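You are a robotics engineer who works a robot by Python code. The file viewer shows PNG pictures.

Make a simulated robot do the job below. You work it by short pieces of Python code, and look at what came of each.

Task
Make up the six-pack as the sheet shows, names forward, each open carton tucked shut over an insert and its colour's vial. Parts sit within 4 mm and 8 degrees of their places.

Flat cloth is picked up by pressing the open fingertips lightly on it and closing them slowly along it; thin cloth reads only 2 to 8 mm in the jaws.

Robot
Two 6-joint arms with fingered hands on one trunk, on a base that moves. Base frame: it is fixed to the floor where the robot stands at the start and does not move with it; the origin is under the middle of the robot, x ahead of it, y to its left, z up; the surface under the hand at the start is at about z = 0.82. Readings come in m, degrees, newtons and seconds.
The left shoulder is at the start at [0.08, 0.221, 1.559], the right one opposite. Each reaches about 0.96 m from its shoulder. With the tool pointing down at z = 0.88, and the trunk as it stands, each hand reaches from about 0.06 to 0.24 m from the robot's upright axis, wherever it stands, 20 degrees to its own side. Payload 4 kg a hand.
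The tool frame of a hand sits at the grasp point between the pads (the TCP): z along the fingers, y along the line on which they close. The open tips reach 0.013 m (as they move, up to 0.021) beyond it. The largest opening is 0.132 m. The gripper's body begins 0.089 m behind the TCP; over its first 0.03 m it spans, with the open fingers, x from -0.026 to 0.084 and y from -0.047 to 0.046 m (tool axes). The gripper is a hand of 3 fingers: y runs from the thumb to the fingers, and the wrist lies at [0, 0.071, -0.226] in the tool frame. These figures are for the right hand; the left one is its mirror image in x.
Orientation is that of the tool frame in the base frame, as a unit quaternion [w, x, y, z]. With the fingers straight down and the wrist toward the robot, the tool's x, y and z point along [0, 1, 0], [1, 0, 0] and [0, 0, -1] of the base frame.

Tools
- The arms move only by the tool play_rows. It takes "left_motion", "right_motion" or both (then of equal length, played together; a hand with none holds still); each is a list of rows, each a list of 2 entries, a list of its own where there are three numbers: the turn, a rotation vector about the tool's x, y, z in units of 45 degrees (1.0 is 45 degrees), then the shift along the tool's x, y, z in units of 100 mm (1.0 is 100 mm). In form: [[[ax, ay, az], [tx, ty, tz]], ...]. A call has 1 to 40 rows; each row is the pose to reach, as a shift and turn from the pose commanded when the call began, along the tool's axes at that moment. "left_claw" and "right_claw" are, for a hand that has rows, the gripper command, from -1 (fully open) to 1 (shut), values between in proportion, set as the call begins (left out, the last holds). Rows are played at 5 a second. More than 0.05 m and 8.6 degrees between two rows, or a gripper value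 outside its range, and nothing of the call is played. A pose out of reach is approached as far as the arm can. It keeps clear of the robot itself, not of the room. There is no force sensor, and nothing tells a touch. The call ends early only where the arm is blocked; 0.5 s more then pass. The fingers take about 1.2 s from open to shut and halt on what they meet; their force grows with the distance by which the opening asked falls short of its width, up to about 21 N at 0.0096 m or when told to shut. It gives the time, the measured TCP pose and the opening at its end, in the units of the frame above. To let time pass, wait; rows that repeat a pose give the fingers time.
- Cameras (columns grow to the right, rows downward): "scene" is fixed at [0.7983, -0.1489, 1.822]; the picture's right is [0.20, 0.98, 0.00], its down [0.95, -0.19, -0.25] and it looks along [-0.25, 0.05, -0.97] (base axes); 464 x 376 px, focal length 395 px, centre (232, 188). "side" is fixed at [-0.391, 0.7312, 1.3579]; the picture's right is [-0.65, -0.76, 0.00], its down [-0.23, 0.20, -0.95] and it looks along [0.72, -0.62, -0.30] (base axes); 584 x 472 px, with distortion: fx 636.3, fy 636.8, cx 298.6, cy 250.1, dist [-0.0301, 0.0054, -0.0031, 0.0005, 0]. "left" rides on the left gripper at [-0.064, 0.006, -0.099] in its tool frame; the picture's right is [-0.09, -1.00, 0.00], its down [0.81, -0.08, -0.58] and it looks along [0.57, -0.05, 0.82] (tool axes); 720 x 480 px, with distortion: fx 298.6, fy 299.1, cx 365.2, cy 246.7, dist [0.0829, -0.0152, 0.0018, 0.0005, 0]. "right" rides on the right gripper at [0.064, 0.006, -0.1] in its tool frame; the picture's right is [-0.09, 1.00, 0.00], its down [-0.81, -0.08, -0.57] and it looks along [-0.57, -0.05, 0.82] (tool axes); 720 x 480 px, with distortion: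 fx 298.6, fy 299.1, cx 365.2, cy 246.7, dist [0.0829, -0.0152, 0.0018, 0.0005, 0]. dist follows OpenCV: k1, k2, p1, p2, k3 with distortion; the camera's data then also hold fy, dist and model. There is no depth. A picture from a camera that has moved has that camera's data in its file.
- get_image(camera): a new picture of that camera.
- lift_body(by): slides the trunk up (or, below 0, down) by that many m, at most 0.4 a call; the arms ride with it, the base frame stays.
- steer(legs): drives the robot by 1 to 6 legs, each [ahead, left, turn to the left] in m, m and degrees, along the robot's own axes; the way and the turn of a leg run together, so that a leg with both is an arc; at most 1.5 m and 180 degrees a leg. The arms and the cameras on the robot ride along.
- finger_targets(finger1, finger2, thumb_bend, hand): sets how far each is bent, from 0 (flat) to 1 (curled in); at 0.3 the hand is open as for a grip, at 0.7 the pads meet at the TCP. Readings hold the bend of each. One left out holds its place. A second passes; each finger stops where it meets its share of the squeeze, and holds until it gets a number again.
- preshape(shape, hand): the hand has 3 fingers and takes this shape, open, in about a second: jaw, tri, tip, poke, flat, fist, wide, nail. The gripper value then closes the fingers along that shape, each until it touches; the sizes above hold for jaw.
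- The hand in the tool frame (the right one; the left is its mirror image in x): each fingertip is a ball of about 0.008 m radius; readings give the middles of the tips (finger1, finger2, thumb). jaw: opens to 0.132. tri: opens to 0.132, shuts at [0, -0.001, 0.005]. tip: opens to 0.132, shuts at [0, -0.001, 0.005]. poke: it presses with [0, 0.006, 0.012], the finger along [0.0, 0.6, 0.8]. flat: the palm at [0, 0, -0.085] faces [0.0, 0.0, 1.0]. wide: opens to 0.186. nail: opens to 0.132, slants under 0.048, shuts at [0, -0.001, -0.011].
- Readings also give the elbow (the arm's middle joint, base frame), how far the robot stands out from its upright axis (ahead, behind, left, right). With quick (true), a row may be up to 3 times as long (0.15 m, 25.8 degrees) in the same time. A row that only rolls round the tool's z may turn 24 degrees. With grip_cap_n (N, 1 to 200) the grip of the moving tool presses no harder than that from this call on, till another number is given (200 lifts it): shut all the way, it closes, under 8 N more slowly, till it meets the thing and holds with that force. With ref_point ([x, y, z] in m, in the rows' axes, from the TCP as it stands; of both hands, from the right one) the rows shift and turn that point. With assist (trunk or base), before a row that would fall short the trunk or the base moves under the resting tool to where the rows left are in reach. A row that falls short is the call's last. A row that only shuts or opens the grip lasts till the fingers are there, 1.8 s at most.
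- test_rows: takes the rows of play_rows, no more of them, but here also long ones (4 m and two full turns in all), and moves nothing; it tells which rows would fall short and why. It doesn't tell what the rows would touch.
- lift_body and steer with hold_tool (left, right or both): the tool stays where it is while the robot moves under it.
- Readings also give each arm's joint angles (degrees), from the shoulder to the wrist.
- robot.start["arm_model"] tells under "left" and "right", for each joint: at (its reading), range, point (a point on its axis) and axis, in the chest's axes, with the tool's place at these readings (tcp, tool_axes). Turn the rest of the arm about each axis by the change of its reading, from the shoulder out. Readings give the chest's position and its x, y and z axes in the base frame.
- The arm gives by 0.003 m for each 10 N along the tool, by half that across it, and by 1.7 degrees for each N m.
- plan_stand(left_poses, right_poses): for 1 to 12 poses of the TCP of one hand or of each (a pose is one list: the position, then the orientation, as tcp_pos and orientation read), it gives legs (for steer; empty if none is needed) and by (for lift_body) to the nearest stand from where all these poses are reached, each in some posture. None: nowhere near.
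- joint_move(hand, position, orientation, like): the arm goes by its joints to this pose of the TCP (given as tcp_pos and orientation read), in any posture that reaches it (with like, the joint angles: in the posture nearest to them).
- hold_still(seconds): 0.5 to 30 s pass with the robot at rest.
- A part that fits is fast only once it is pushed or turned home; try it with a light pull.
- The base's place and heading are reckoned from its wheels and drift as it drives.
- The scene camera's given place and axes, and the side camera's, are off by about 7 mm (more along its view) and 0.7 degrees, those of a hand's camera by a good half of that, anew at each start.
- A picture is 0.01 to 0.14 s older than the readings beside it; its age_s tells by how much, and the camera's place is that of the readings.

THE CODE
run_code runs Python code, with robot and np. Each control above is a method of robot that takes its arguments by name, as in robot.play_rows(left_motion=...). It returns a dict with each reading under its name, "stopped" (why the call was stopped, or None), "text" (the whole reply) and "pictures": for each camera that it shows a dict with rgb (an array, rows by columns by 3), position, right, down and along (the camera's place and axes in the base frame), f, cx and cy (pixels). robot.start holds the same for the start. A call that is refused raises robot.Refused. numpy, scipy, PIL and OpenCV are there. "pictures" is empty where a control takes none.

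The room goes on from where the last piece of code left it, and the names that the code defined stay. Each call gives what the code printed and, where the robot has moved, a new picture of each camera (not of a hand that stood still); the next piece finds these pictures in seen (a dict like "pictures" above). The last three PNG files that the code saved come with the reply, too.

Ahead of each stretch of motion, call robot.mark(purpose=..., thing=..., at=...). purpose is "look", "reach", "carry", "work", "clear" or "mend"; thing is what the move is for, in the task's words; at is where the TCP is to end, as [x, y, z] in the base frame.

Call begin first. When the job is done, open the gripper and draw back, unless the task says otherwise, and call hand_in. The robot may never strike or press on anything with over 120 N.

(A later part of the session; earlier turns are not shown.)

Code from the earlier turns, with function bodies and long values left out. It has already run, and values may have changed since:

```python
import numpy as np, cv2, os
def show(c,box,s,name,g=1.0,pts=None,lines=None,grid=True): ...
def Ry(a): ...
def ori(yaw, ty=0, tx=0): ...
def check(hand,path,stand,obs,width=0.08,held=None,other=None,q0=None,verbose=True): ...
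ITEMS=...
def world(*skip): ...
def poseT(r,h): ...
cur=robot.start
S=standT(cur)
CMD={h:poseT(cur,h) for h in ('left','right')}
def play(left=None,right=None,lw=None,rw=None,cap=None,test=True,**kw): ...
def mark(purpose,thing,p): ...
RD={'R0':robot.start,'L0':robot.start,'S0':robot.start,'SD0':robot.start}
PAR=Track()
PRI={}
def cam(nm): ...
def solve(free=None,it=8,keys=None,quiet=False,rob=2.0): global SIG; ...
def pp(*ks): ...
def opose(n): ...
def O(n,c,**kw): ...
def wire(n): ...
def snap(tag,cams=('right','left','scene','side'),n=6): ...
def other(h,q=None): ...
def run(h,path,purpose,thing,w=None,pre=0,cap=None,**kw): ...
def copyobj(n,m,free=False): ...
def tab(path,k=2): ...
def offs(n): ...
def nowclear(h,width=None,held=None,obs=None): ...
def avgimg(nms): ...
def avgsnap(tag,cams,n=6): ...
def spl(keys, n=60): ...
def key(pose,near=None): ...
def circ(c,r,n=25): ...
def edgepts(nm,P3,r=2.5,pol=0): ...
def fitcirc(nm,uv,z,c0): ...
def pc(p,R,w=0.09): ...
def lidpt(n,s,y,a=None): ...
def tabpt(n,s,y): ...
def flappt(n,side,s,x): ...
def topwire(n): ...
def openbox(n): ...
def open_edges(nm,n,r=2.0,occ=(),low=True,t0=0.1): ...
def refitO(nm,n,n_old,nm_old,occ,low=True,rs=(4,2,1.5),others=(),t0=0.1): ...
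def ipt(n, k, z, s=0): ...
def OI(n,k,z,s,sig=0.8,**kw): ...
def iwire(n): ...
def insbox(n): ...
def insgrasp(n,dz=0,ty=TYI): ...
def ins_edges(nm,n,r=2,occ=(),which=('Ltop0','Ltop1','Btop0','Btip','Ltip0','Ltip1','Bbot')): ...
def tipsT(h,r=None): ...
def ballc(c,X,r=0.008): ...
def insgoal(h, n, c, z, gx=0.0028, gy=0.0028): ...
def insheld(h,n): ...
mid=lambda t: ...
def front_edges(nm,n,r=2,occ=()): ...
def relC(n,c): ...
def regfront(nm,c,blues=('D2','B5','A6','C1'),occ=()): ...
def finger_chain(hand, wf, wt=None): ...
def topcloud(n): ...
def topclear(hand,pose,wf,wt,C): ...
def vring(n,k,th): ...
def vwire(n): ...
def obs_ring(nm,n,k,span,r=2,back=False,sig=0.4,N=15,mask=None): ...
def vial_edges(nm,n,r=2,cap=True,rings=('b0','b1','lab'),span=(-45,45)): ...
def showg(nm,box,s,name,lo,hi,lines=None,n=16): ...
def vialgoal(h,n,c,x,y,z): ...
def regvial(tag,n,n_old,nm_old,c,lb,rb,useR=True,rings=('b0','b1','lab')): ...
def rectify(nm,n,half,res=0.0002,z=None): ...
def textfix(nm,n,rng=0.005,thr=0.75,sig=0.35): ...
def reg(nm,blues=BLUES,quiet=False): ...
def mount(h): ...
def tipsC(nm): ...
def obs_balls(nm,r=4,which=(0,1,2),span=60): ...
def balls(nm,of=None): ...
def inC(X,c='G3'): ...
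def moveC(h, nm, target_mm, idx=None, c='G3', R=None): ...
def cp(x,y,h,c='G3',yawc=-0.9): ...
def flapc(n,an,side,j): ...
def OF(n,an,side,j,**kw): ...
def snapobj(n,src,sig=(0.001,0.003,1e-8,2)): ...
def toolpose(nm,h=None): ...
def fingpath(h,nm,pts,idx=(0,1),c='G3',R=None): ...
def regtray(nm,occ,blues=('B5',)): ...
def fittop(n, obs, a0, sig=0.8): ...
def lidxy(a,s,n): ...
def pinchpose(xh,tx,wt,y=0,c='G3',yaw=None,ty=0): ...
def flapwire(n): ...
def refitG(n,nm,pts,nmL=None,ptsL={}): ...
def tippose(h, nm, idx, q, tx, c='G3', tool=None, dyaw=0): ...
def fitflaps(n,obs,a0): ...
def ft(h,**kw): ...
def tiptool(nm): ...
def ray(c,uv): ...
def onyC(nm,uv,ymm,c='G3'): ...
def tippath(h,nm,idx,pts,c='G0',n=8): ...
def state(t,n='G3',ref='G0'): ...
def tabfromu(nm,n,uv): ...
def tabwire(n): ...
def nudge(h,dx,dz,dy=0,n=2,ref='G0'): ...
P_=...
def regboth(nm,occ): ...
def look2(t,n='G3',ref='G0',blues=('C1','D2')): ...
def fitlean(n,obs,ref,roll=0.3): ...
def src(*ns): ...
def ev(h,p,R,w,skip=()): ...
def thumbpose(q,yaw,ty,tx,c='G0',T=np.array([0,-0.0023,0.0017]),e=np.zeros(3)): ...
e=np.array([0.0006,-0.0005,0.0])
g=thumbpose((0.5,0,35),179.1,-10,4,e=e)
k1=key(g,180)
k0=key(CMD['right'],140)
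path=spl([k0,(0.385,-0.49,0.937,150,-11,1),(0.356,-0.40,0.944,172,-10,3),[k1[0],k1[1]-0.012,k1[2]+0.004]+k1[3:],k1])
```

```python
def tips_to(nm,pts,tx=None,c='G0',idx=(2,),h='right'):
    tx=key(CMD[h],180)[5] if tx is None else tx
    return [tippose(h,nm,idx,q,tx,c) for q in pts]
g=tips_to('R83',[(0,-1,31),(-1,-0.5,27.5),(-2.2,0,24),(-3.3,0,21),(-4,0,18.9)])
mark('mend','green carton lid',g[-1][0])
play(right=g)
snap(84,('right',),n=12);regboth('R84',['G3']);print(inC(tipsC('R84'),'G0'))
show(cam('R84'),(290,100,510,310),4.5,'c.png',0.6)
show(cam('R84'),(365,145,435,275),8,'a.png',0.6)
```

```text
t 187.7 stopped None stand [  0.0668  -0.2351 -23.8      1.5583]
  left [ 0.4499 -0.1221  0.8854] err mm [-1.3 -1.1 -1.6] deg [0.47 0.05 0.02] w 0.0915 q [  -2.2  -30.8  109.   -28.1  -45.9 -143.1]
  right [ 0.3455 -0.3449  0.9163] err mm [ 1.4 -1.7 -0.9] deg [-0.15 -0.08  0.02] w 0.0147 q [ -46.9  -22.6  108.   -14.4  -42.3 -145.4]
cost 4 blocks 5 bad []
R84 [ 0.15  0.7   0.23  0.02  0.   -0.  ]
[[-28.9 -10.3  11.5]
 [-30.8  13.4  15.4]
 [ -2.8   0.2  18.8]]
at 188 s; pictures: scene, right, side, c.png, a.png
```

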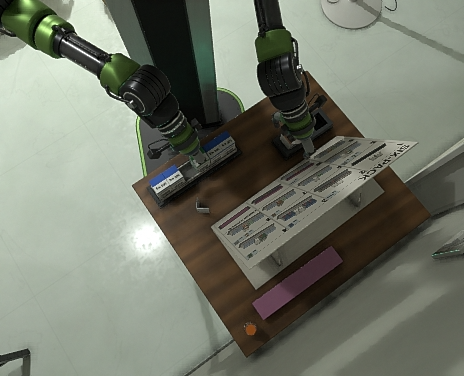

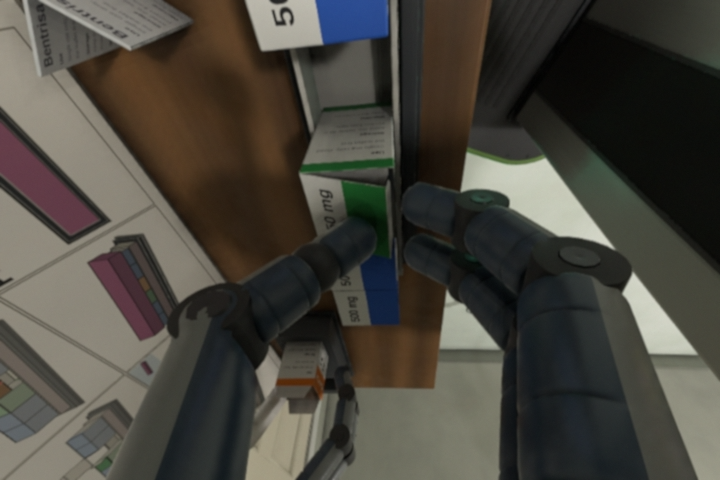

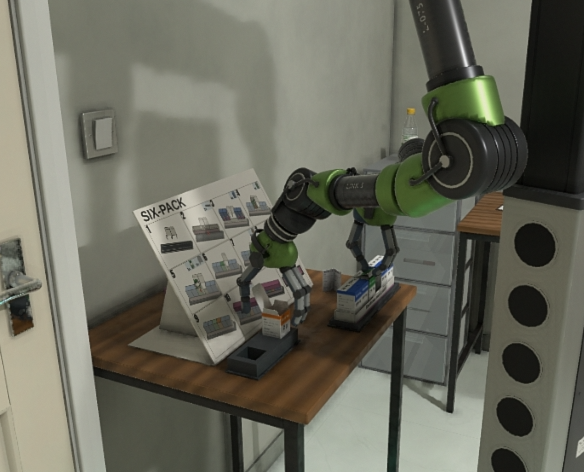

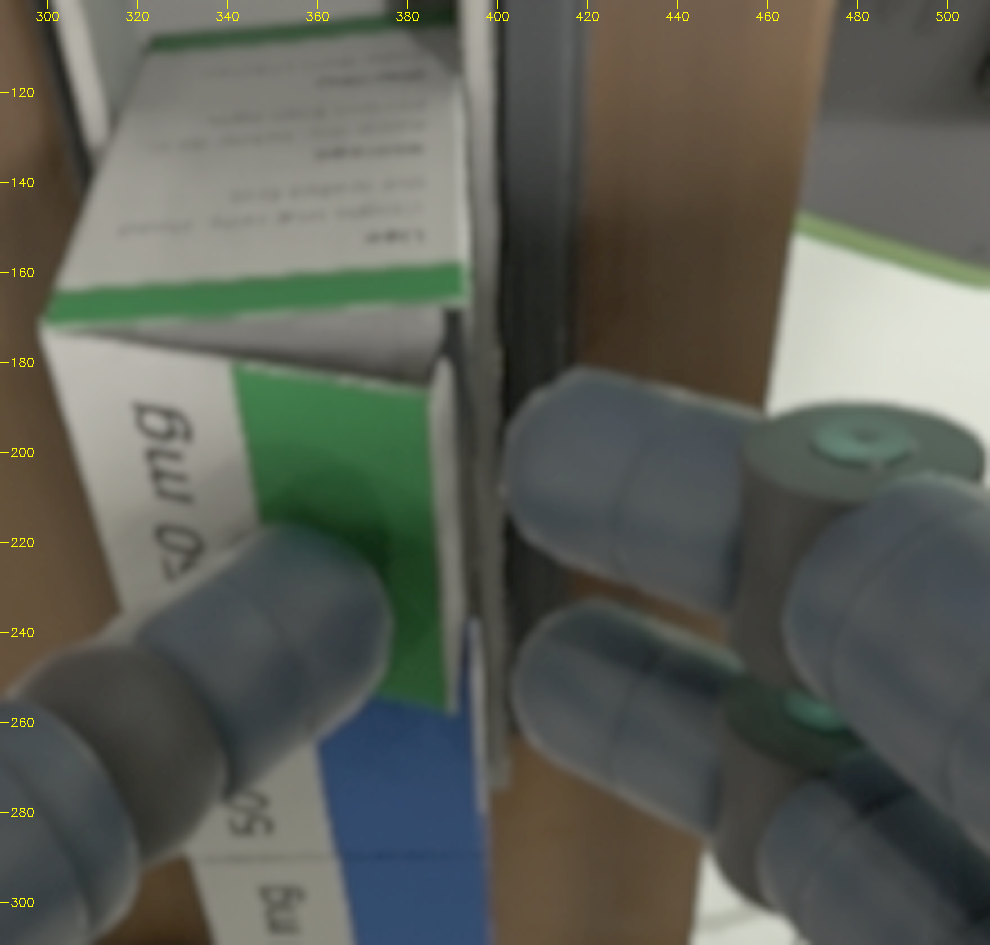

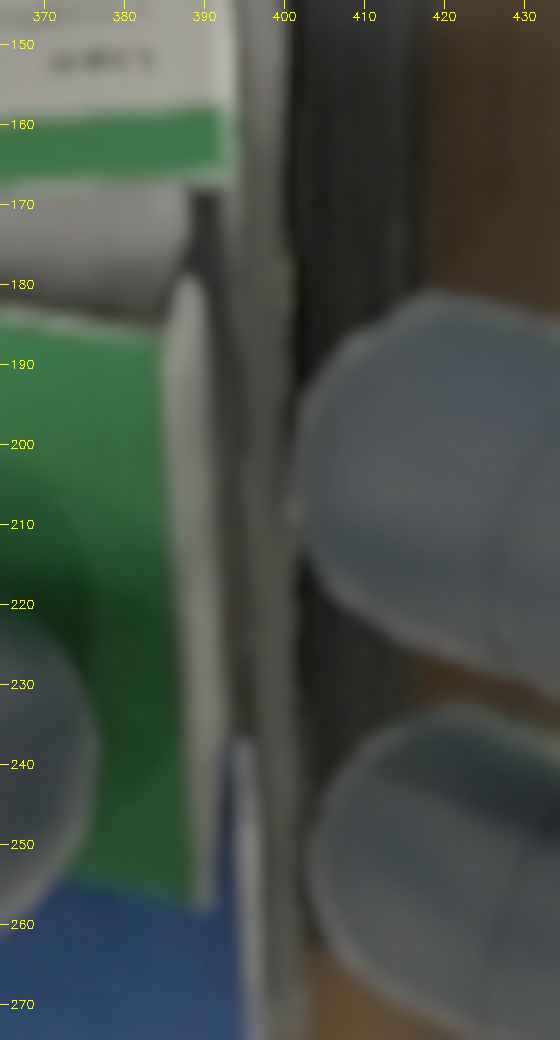

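```python
fitlean('G3',[('R84',(1,-1,1),(298.3,172)),('R84',(-1,-1,1),(393.8,166.3)),('R84',(1,-1,0),(323,108))],'G0')
fittop('G3',[('R84','c',-1,(385.3,186)),('R84','c',1,(389.7,258.3))],[22,101])
tabfromu('R84','G3',(391.6,215));state(84)
a=np.radians(PAR['a_G3'][1]);print('tip radius',np.sqrt(37.4**2+121+2*37.4*11*np.cos(a)))
print(inC(cam('R84')['position']))
for v in (172,185,200,215,230): print(v,cam('R84')['rgb'][v-1:v+2,382:402].mean((0,2)).round(0))
show(cam('R84'),(365,145,435,275),8,'a.png',0.6,lines=wire('G3')[1:2]+tabwire('G3'))
```

```text
cost 1 blocks 3 bad []
rim centre [-0.  -0.8 -0.1] foot [ -0.1  -0.5 -66.9] ypr [-0.9  0.2  0.1]
cost 3 blocks 2 bad []
lid, tab [ 21.1 101. ] [ 0.5 30. ]
tab 104.0 dir -82.86440989140006
tips [[-28.8, -9.7, 11.6], [-30.9, 14.0, 15.4], [-2.8, 1.1, 18.9]] [[-28.9, -10.3, 11.5], [-30.8, 13.4, 15.4], [-2.8, 0.2, 18.8]]
crease [-15.9   0.   13.5] [-15.9  -0.7  13.4] tip [-17.3  -0.    2.6] [-17.3  -0.6   2.5]
thumb s,n 27.1 9.8
ball-crease D 14.0 tab dir from tangent -36.4
tip radius 36.34152809528781
[-19.4 -79.4 104.6]
172 [81. 83. 85. 85. 85. 75. 50. 24. 16. 18. 29. 45. 49. 39. 34. 35. 34. 28. 15.  7.]
185 [36. 35. 35. 44. 67. 86. 90. 79. 52. 25. 17. 21. 27. 31. 31. 31. 30. 30. 25. 13.]
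200 [34. 34. 36. 49. 65. 70. 68. 64. 54. 37. 26. 23. 20. 21. 26. 28. 27. 24. 19. 21.]
215 [20. 20. 21. 23. 34. 49. 58. 62. 61. 50. 33. 23. 21. 22. 28. 32. 32. 32. 31. 24.]
230 [14. 13. 14. 14. 15. 24. 42. 61. 69. 66. 50. 30. 19. 16. 19. 27. 32. 33. 30. 22.]
at 188 s; pictures: a.png
```

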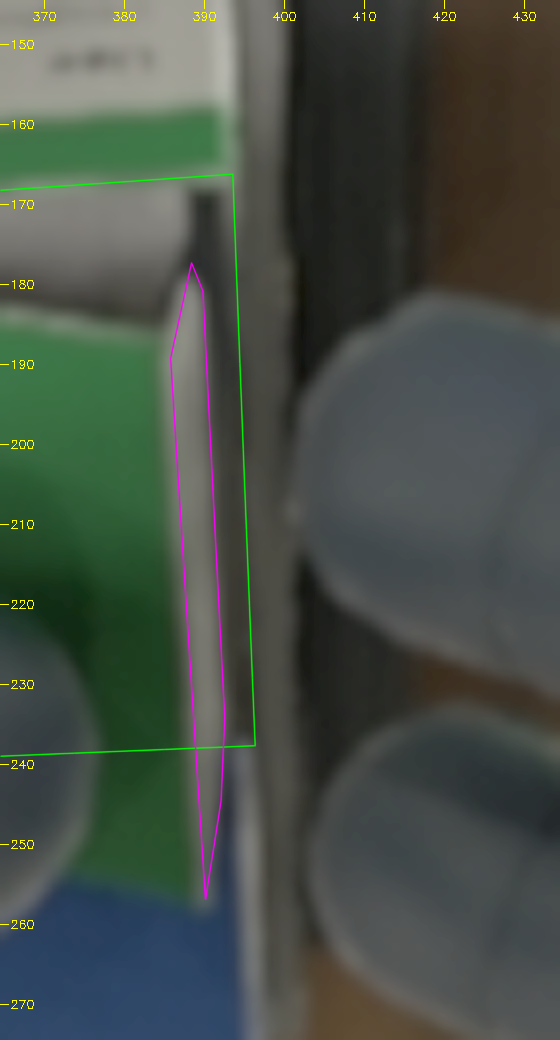

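```python
pp_=nudge('right',-0.9,-3.0,0,n=3)
mark('mend','green carton tab',pp_[-1][0])
play(right=pp_)
snap(85,('right',),n=12);regboth('R85',['G3']);print(inC(tipsC('R85'),'G0'),cur['right_bend'])
show(cam('R85'),(290,100,510,310),4.5,'c.png',0.6)
show(cam('R85'),(355,145,425,275),8,'a.png',0.6)
```

```text
t 188.8 stopped None stand [  0.0668  -0.2351 -23.8      1.5583]
  left [ 0.45   -0.1221  0.8854] err mm [-1.2 -1.2 -1.6] deg [0.47 0.05 0.02] w 0.0915 q [  -2.2  -30.8  109.   -28.1  -45.8 -143.1]
  right [ 0.3446 -0.3447  0.9128] err mm [ 1.4 -1.6 -1.4] deg [-0.15 -0.08  0.02] w 0.0147 q [ -47.3  -22.6  107.6  -14.8  -41.9 -144.8]
cost 6 blocks 5 bad []
R85 [-0.87 -0.19  0.17 -0.    0.06 -0.02]
[[-29.7 -10.5   8.7]
 [-31.5  13.2  12.6]
 [ -3.6   0.   16. ]] [0.6, 0.6, 0.73]
at 189 s; pictures: scene, side, c.png, a.png
```

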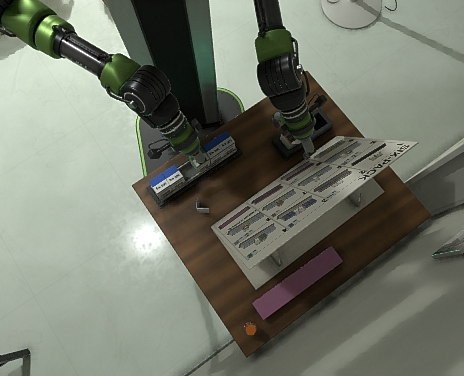

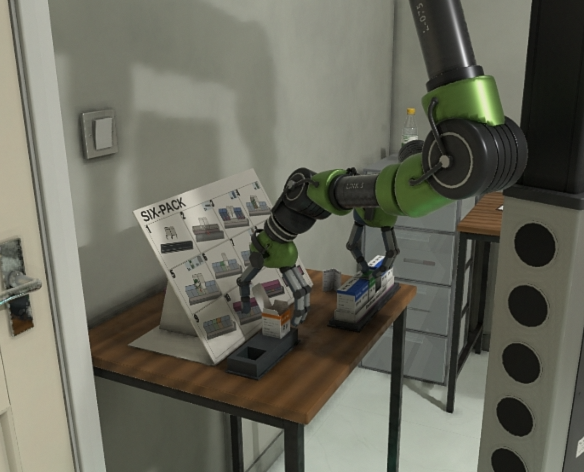

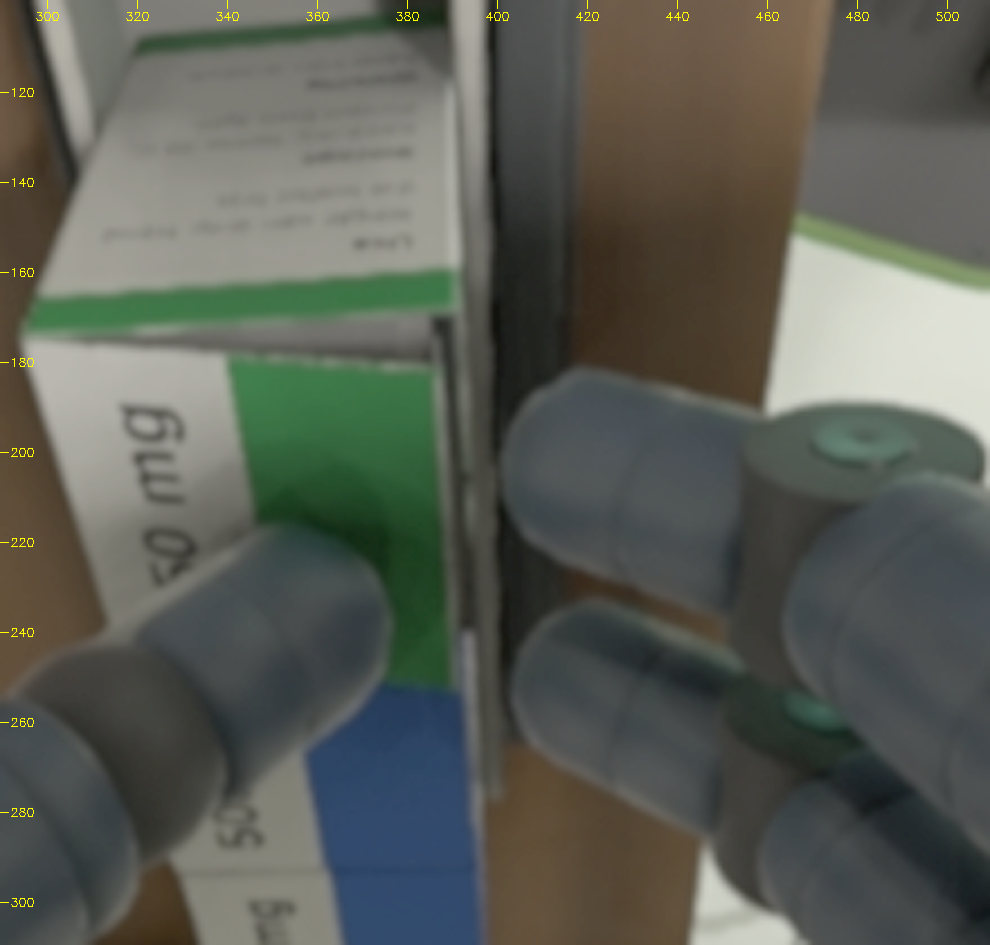

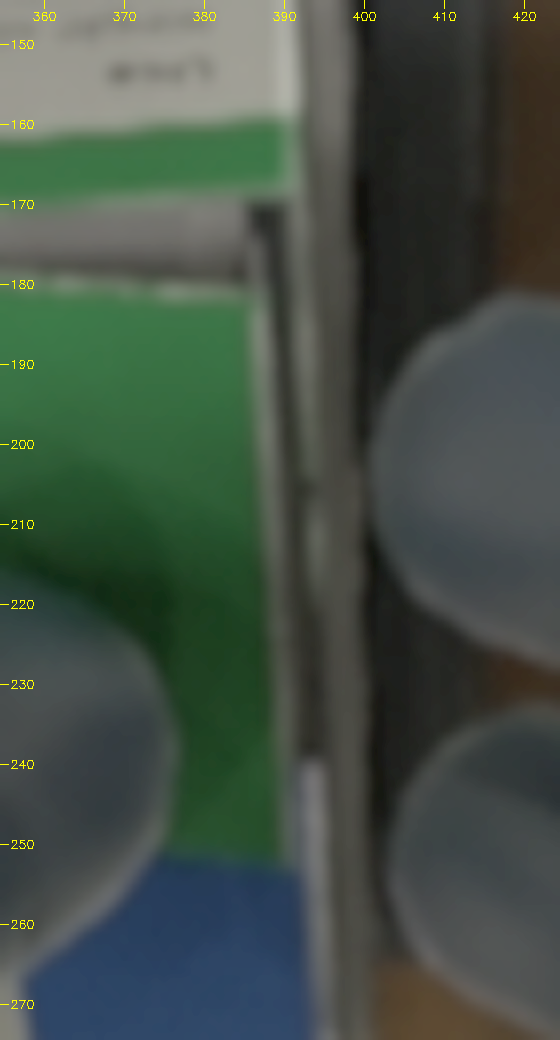

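```python
fitlean('G3',[('R85',(1,-1,1),(294.7,173.7)),('R85',(-1,-1,1),(391.3,167.7)),('R85',(1,-1,0),(320.3,108.6))],'G0')
fittop('G3',[('R85','c',-1,(386.5,181.5)),('R85','c',1,(390.6,253.5))],[16,104])
state(85)
show(cam('R85'),(370,160,405,200),24,'a.png',0.6,lines=wire('G3')[1:2]+tabwire('G3'))
show(cam('R85'),(370,160,405,200),24,'b.png',0.6)
snap(85,('side',),n=20)
show(cam('SD85'),(345,250,395,295),20,'c.png',0.7,lines=tabwire('G3')[:0])
```

```text
cost 1 blocks 3 bad []
rim centre [-0.  -1.9 -0.4] foot [ -0.2  -1.6 -67.2] ypr [-0.8  0.2  0.1]
cost 3 blocks 2 bad []
lid, tab [ 13.9 104. ] [ 0.5 30. ]
tips [[-29.6, -8.8, 9.1], [-31.6, 14.9, 12.8], [-3.6, 1.9, 16.3]] [[-29.7, -10.5, 8.7], [-31.5, 13.2, 12.6], [-3.6, 0.0, 16.0]]
crease [-17.3   0.    9. ] [-17.3  -1.8   8.7] tip [-17.3   0.   -2. ] [-17.3  -1.8  -2.3]
thumb s,n 25.8 10.4
ball-crease D 13.4 tab dir from tangent -29.6
at 189 s; pictures: a.png, b.png, c.png
```

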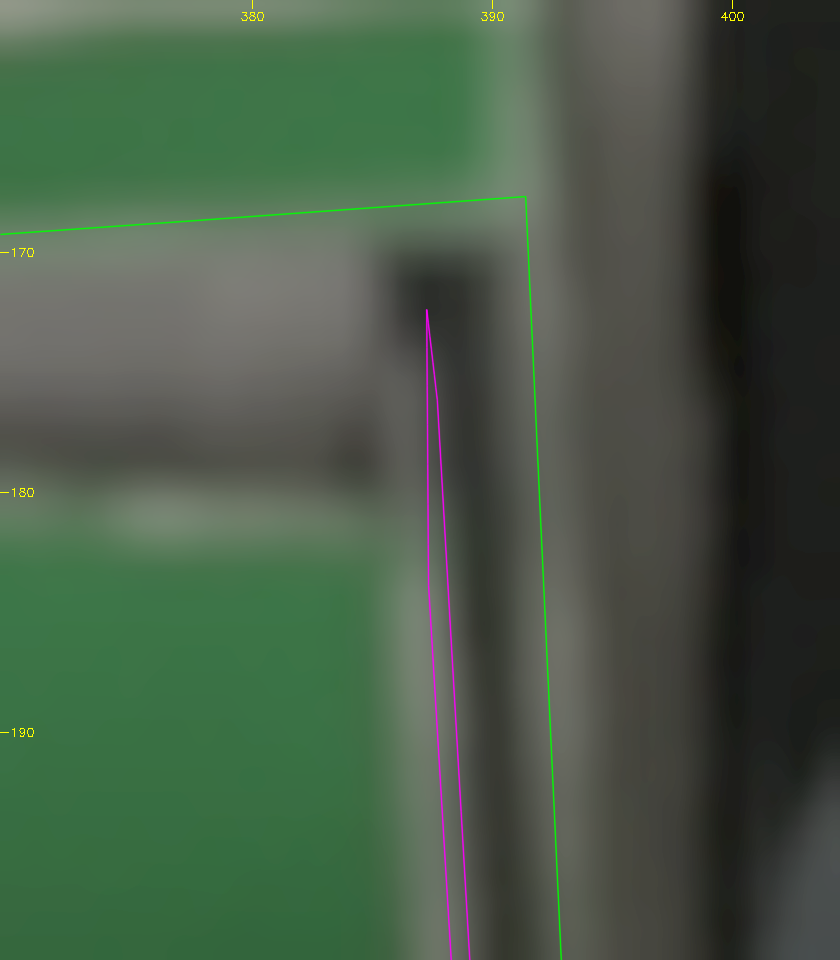

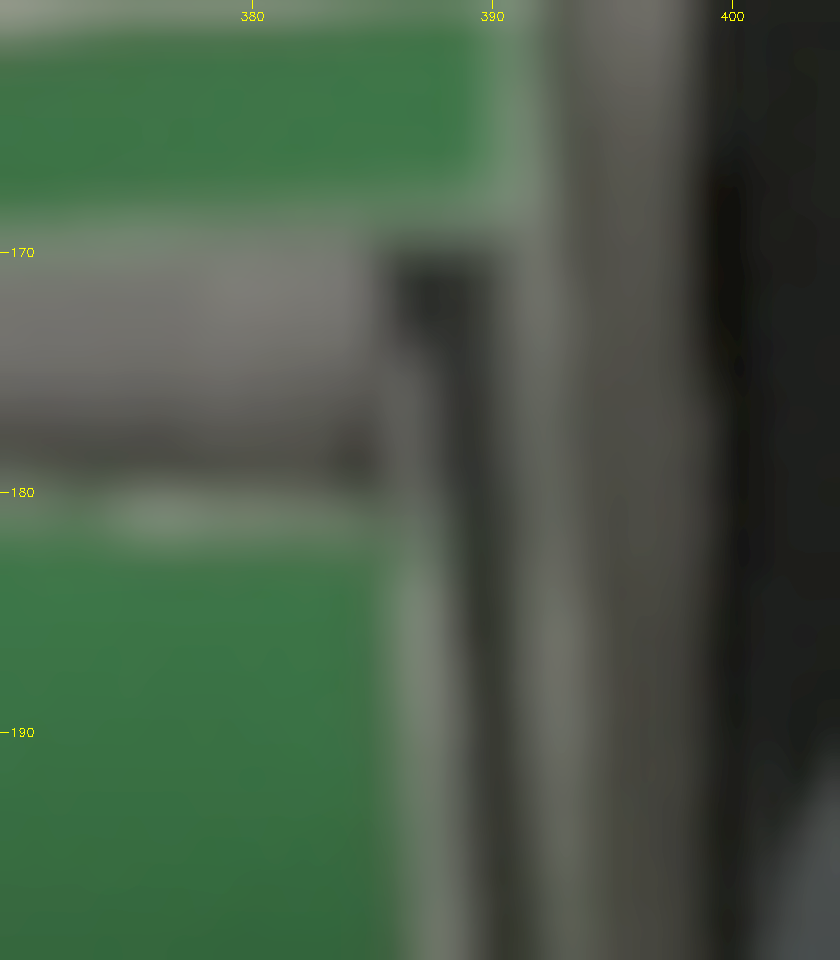

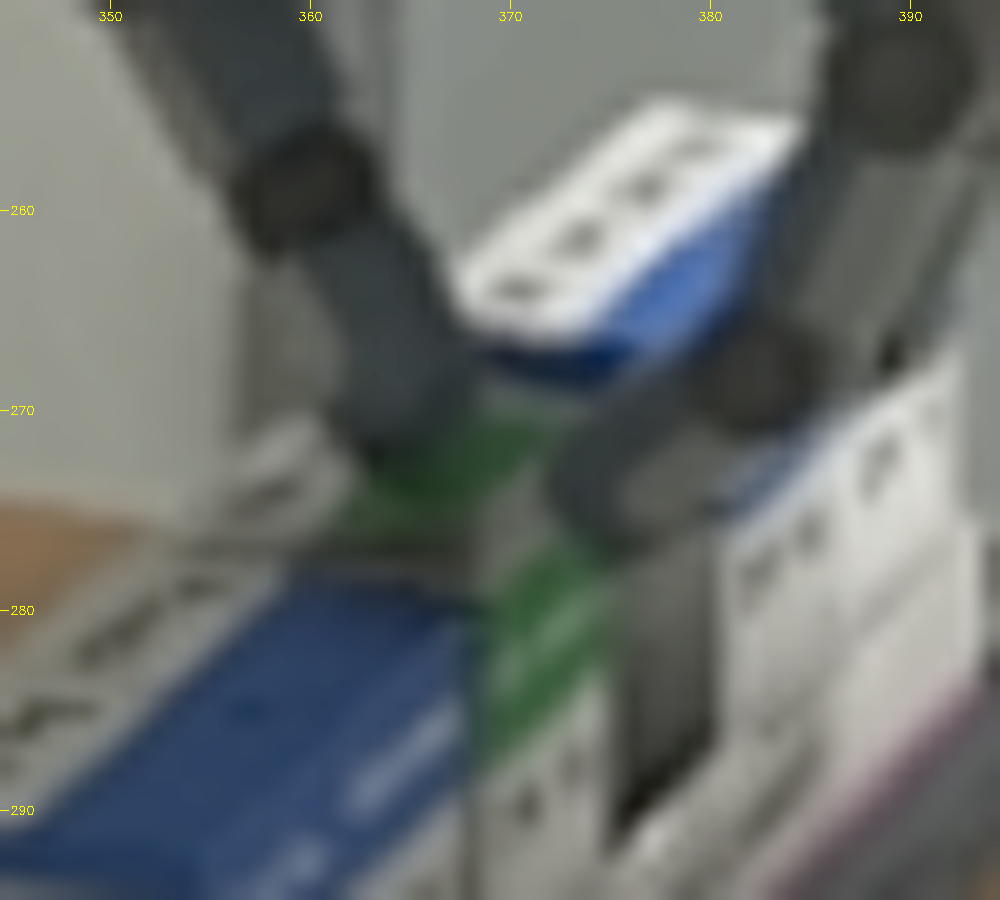

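```python
pp_=nudge('right',-0.8,-2.6,0,n=3)
mark('mend','green carton tab',pp_[-1][0])
play(right=pp_)
snap(86,('right',),n=12);regboth('R86',['G3']);print(inC(tipsC('R86'),'G0'),cur['right_bend'])
show(cam('R86'),(290,100,510,310),4.5,'c.png',0.6)
show(cam('R86'),(368,160,403,200),24,'b.png',0.6)
```

```text
t 189.7 stopped None stand [  0.0668  -0.2351 -23.8      1.5583]
  left [ 0.45   -0.1221  0.8854] err mm [-1.2 -1.2 -1.6] deg [0.47 0.05 0.02] w 0.0915 q [  -2.2  -30.8  109.   -28.1  -45.8 -143.1]
  right [ 0.3448 -0.345   0.9113] err mm [ 2.3 -1.9 -0.3] deg [-0.15 -0.08  0.02] w 0.0147 q [ -47.3  -22.7  107.2  -15.   -41.4 -144.5]
cost 6 blocks 5 bad []
R86 [-0.05  0.2  -0.6   0.    0.03 -0.02]
[[-31.3 -11.2   5.8]
 [-33.2  12.6   9.6]
 [ -5.2  -0.6  13.1]] [0.6, 0.6, 0.73]
at 190 s; pictures: scene, side, c.png, b.png
```

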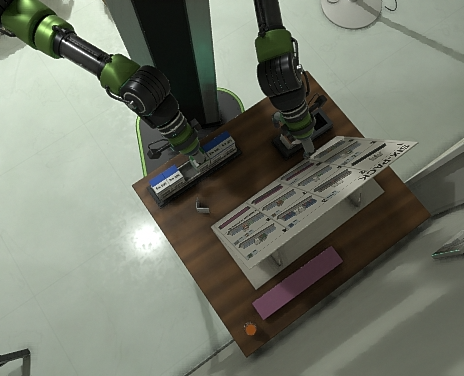

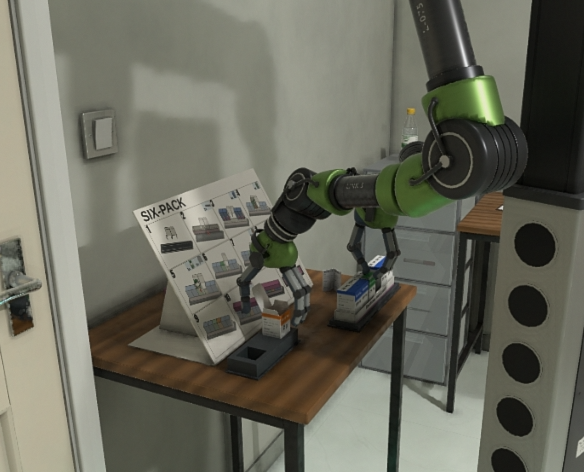

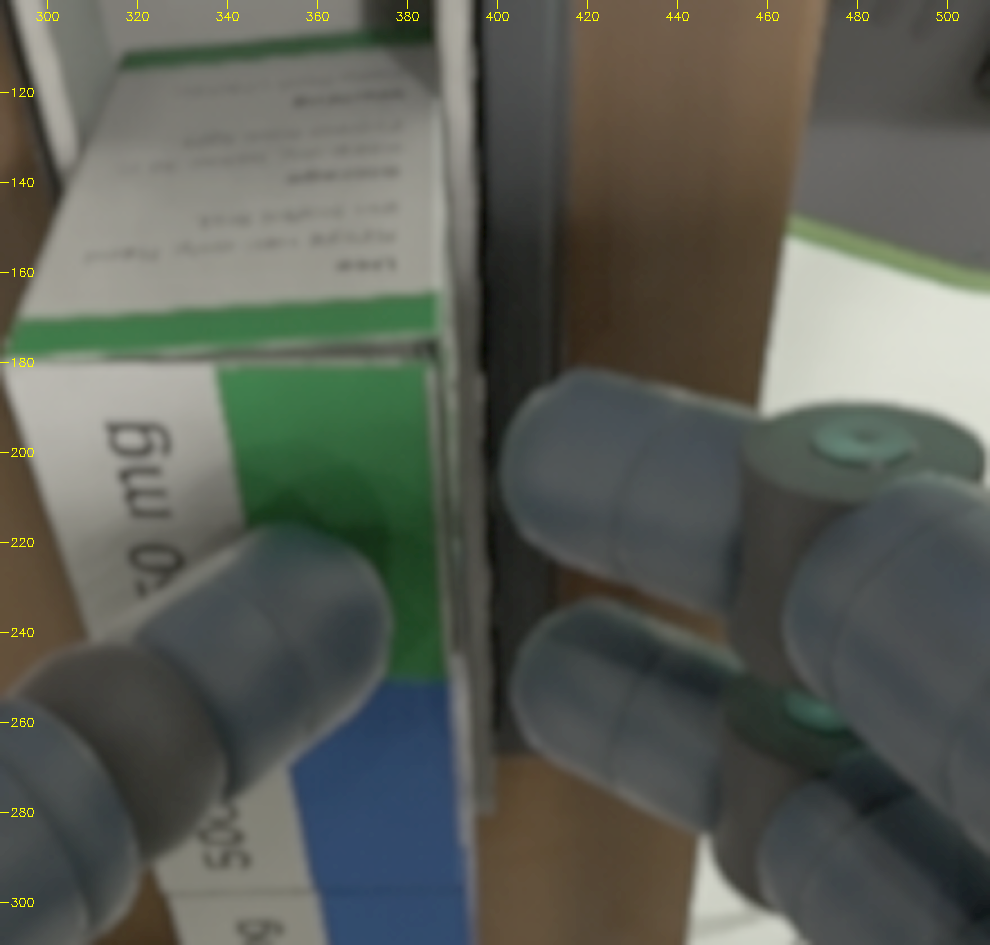

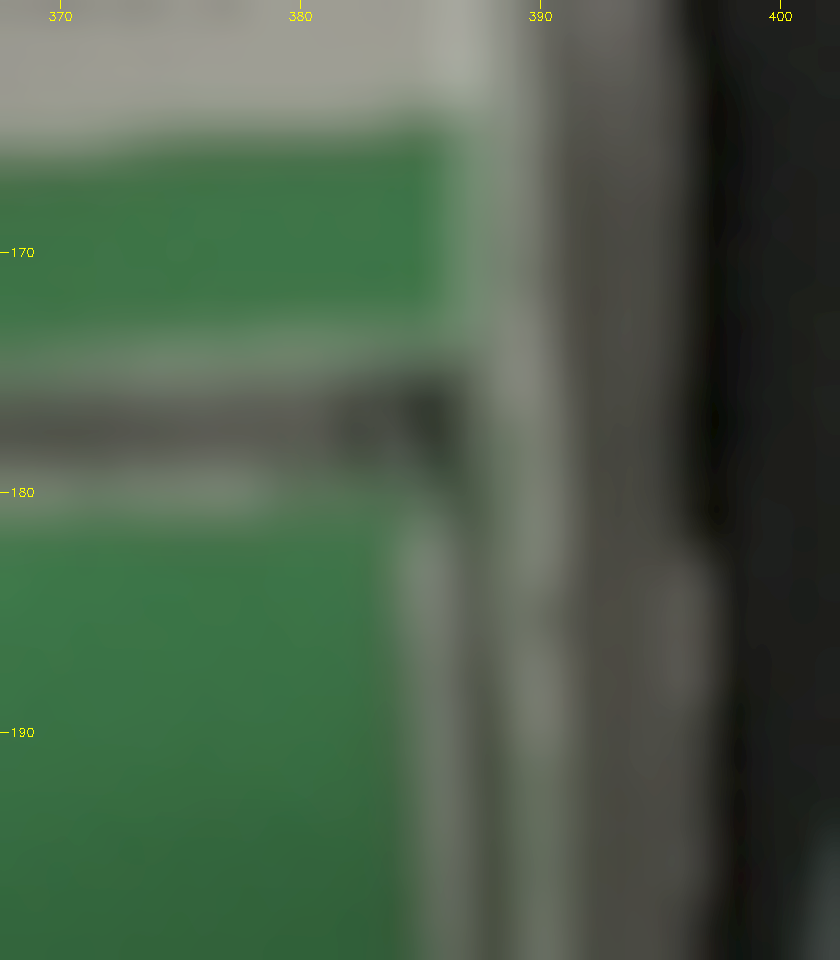

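```python
pp_=nudge('right',-0.5,-4.6,0,n=3);pp_=pp_+[pp_[-1]]
mark('mend','green carton lid',pp_[-1][0])
play(right=pp_)
snap(87,('right',),n=12);regboth('R87',['G3']);print(inC(tipsC('R87'),'G0'),cur['right_bend'],cur['right_fingertips'])
show(cam('R87'),(280,100,500,310),4.5,'c.png',0.6)
show(cam('R87'),(368,160,403,200),24,'b.png',0.6)
```

```text
t 191.0 stopped None stand [  0.0668  -0.2351 -23.8      1.5583]
  left [ 0.4499 -0.1221  0.8855] err mm [-1.3 -1.1 -1.5] deg [0.47 0.05 0.02] w 0.0915 q [  -2.2  -30.8  109.   -28.1  -45.8 -143.1]
  right [ 0.3434 -0.3455  0.9079] err mm [ 1.4 -2.4  0.9] deg [-0.15 -0.08  0.02] w 0.0148 q [ -47.2  -22.7  106.7  -15.1  -40.8 -144.4]
cost 62 blocks 5 bad [(('R87', ('T', 'B', 1, None)), 3.0), (('R87', ('T', 'F', 1, 'wall')), 3.5)]
R87 [ 0.81  0.89 -0.52  0.03 -0.1   0.08]
[[-34.5 -10.5   4. ]
 [-36.4  13.2   7.9]
 [ -7.6   0.   11.9]] [0.6, 0.6, 0.74] [[0.0118, 0.0237, 0.0048], [-0.0121, 0.0259, 0.0056], [0.0001, -0.0034, 0.0009]]
at 191 s; pictures: scene, right, side, c.png, b.png
```

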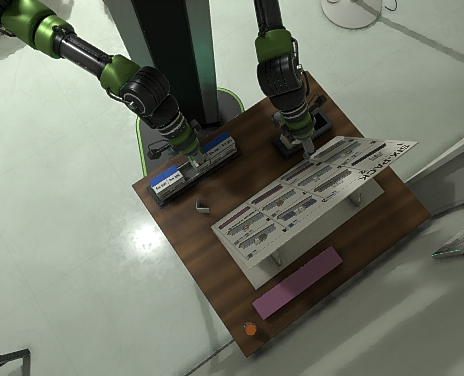

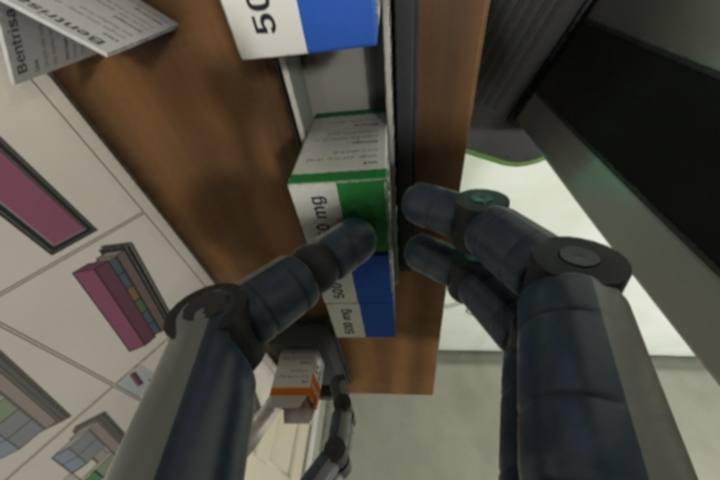

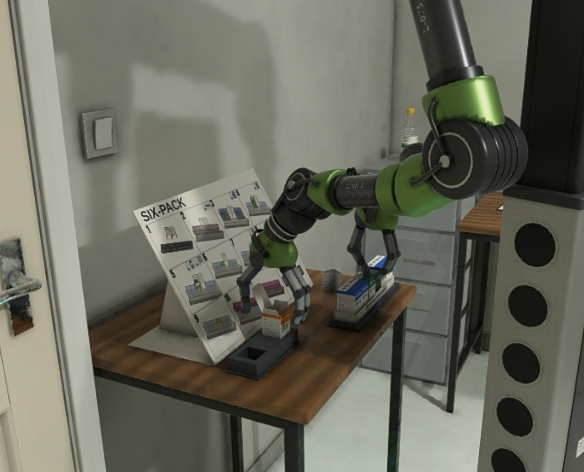

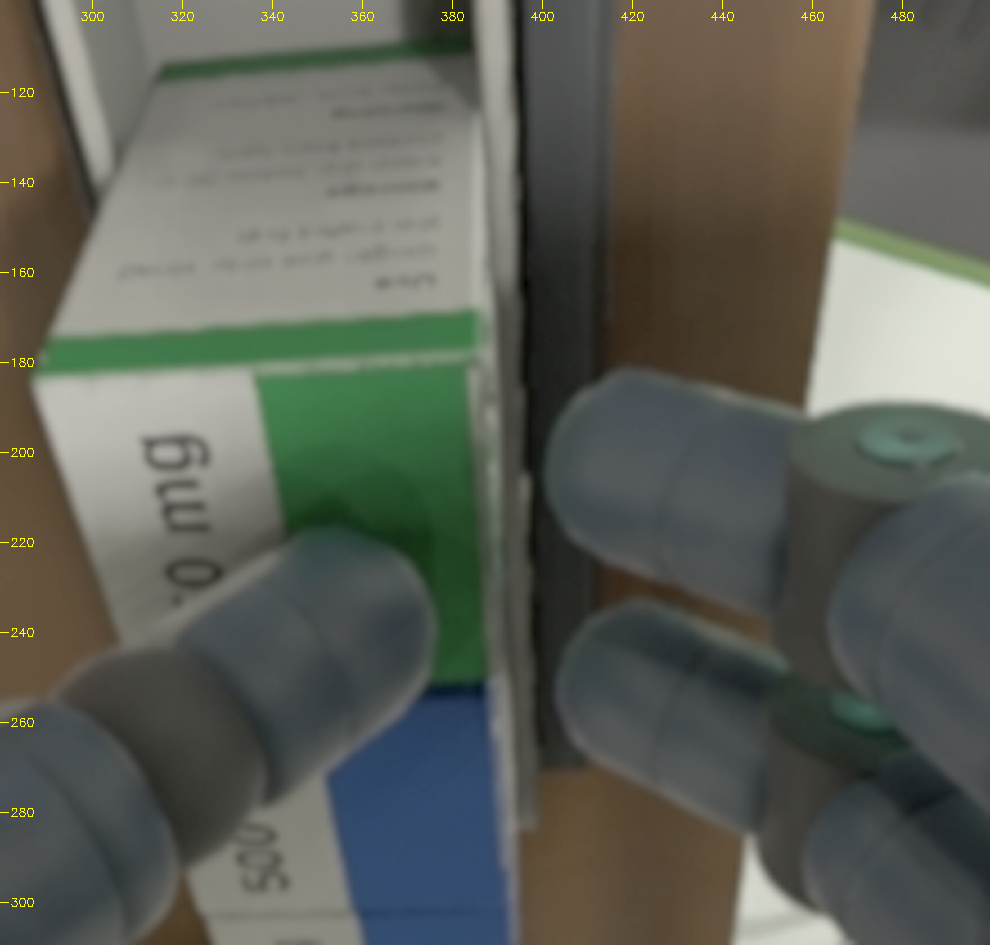

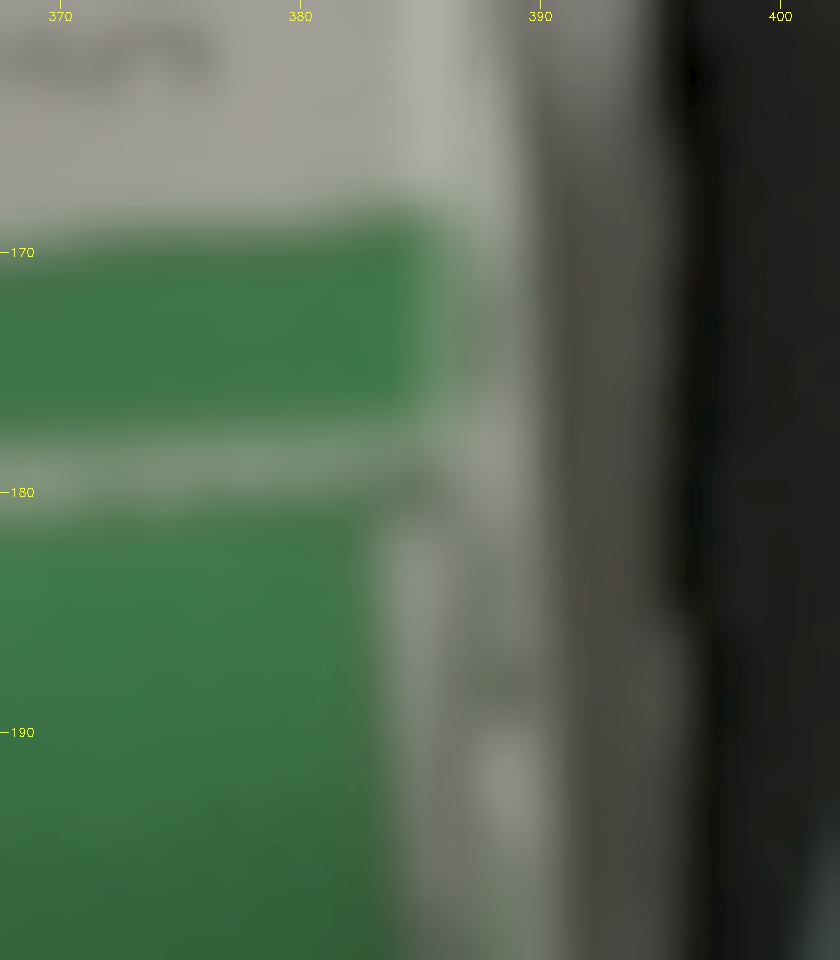

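```python
pp_=nudge('right',0,6.5,0,n=3)
mark('clear','green carton lid',pp_[-1][0])
play(right=pp_)
snap(88,('right',),n=12);regboth('R88',['G3']);print(inC(tipsC('R88'),'G0'),cur['right_bend'],cur['right_fingertips'])
show(cam('R88'),(280,100,500,310),4.5,'c.png',0.6)
show(cam('R88'),(368,155,403,195),24,'b.png',0.6)
```

```text
t 192.2 stopped None stand [  0.0668  -0.2351 -23.8      1.5583]
  left [ 0.4499 -0.1221  0.8855] err mm [-1.3 -1.1 -1.5] deg [0.47 0.05 0.02] w 0.0915 q [  -2.2  -30.8  109.   -28.1  -45.9 -143.1]
  right [ 0.343  -0.3444  0.9126] err mm [ 1.  -1.3 -0.9] deg [-0.04 -0.01 -0.13] w 0.0152 q [ -47.4  -22.9  107.8  -15.   -41.8 -144.5]
cost 12 blocks 5 bad []
R88 [ 0.17  2.71 -2.97  0.05 -0.02  0.06]
[[-33.7 -10.7  13.2]
 [-35.6  13.   17.1]
 [ -6.3   0.1  19.5]] [0.6, 0.6, 0.74] [[0.0118, 0.0237, 0.0048], [-0.0121, 0.0259, 0.0056], [-0.0002, -0.0038, 0.0024]]
at 192 s; pictures: scene, right, side, c.png, b.png
```

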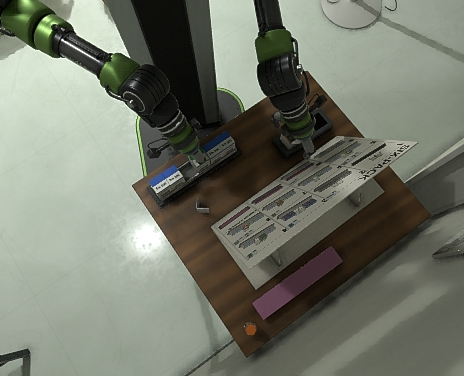

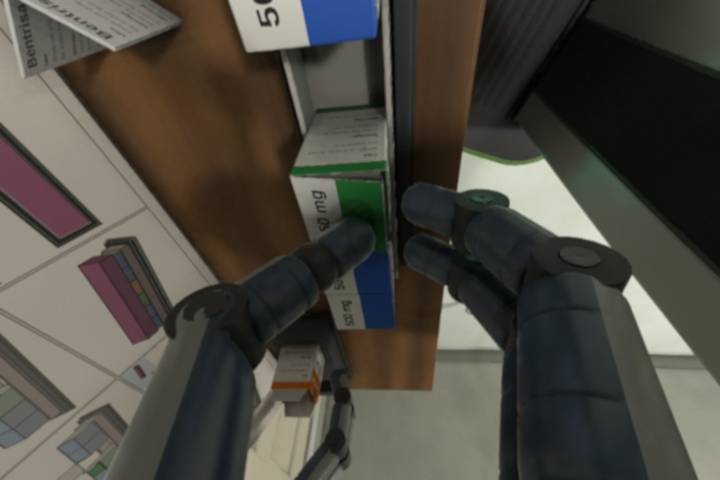

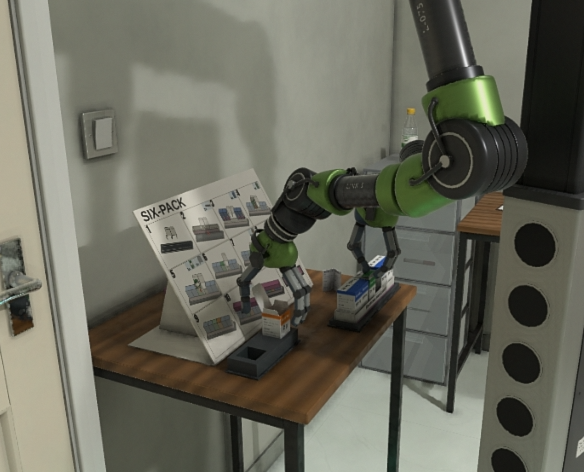

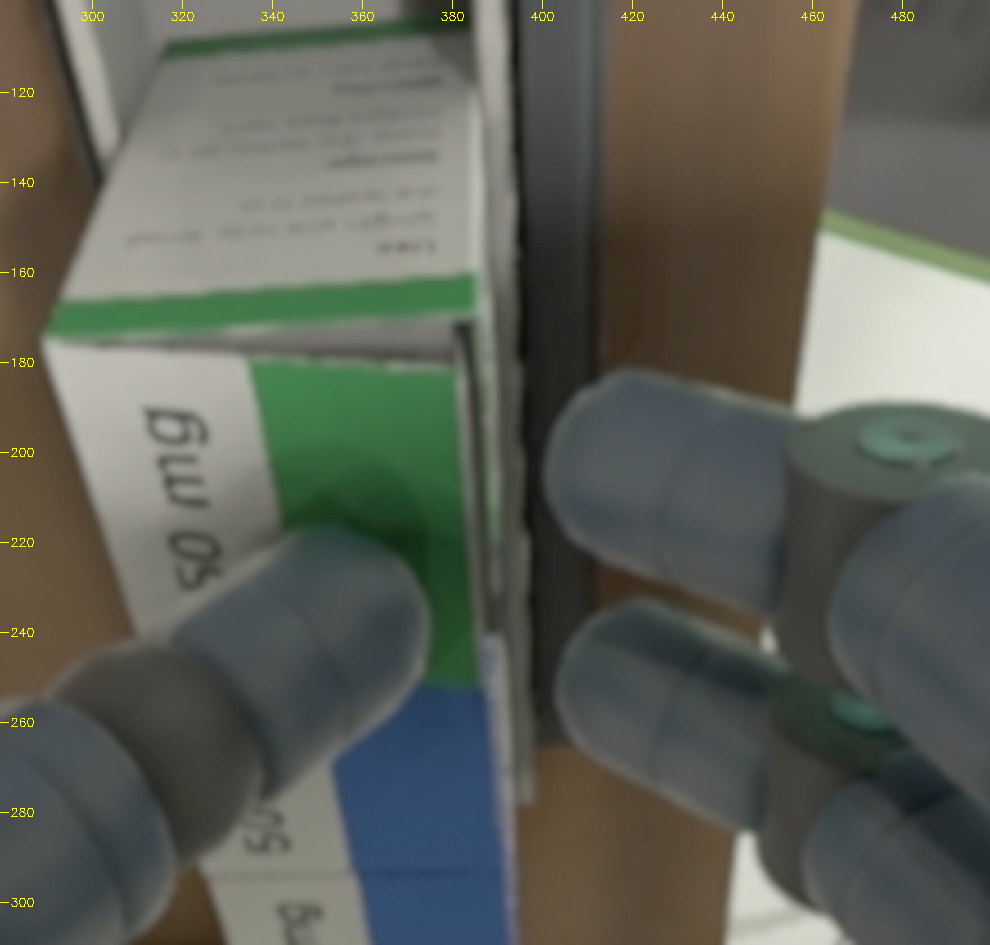

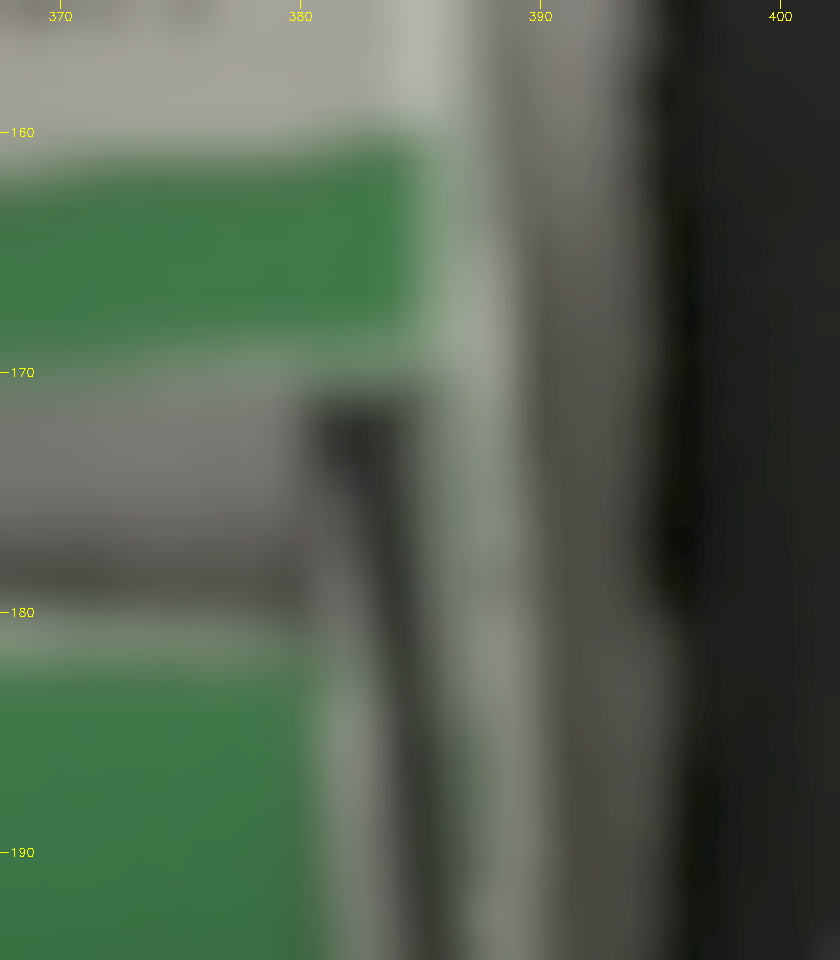

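```python
p,Rc=opose('G0');b=CMD['right'];at=lambda dx,dz,dy=0:(b[0]+Rc@np.array([dx,dy,dz])/1000,b[1])
pp_=[at(-2.5,0.3),at(-5,0.4),at(-6,-2.5),at(-6.3,-5.5),at(-6.3,-7.5),at(-6.3,-8.6)]+[at(-6.3,-8.6)]*5
mark('mend','green carton lid',pp_[-1][0])
play(right=pp_)
snap(89,('right',),n=12);regboth('R89',['G3']);print(inC(tipsC('R89'),'G0'),cur['right_bend'],cur['right_fingertips'])
show(cam('R89'),(260,100,480,310),4.5,'c.png',0.6)
```

```text
t 194.5 stopped None stand [  0.0668  -0.2351 -23.8      1.5601]
  left [ 0.4496 -0.122   0.8855] err mm [-1.6 -1.1 -1.5] deg [0.47 0.05 0.02] w 0.0915 q [  -2.2  -30.8  108.9  -28.1  -45.8 -143.1]
  right [ 0.3373 -0.3438  0.9068] err mm [ 1.7 -0.8  1.9] deg [-0.22 -0.4  -0.01] w 0.0144 q [ -48.2  -23.5  107.1  -16.4  -40.5 -142.7]
cost 14 blocks 5 bad []
R89 [-0.36  0.79 -0.85  0.02  0.01  0.03]
[[-37.6  -9.2   3. ]
 [-39.5  14.5   6.8]
 [-11.7   1.4  10. ]] [0.6, 0.6, 0.74] [[0.0118, 0.0237, 0.0048], [-0.0121, 0.0259, 0.0056], [-0.0001, -0.0023, 0.0018]]
at 195 s; pictures: scene, right, side, c.png
```

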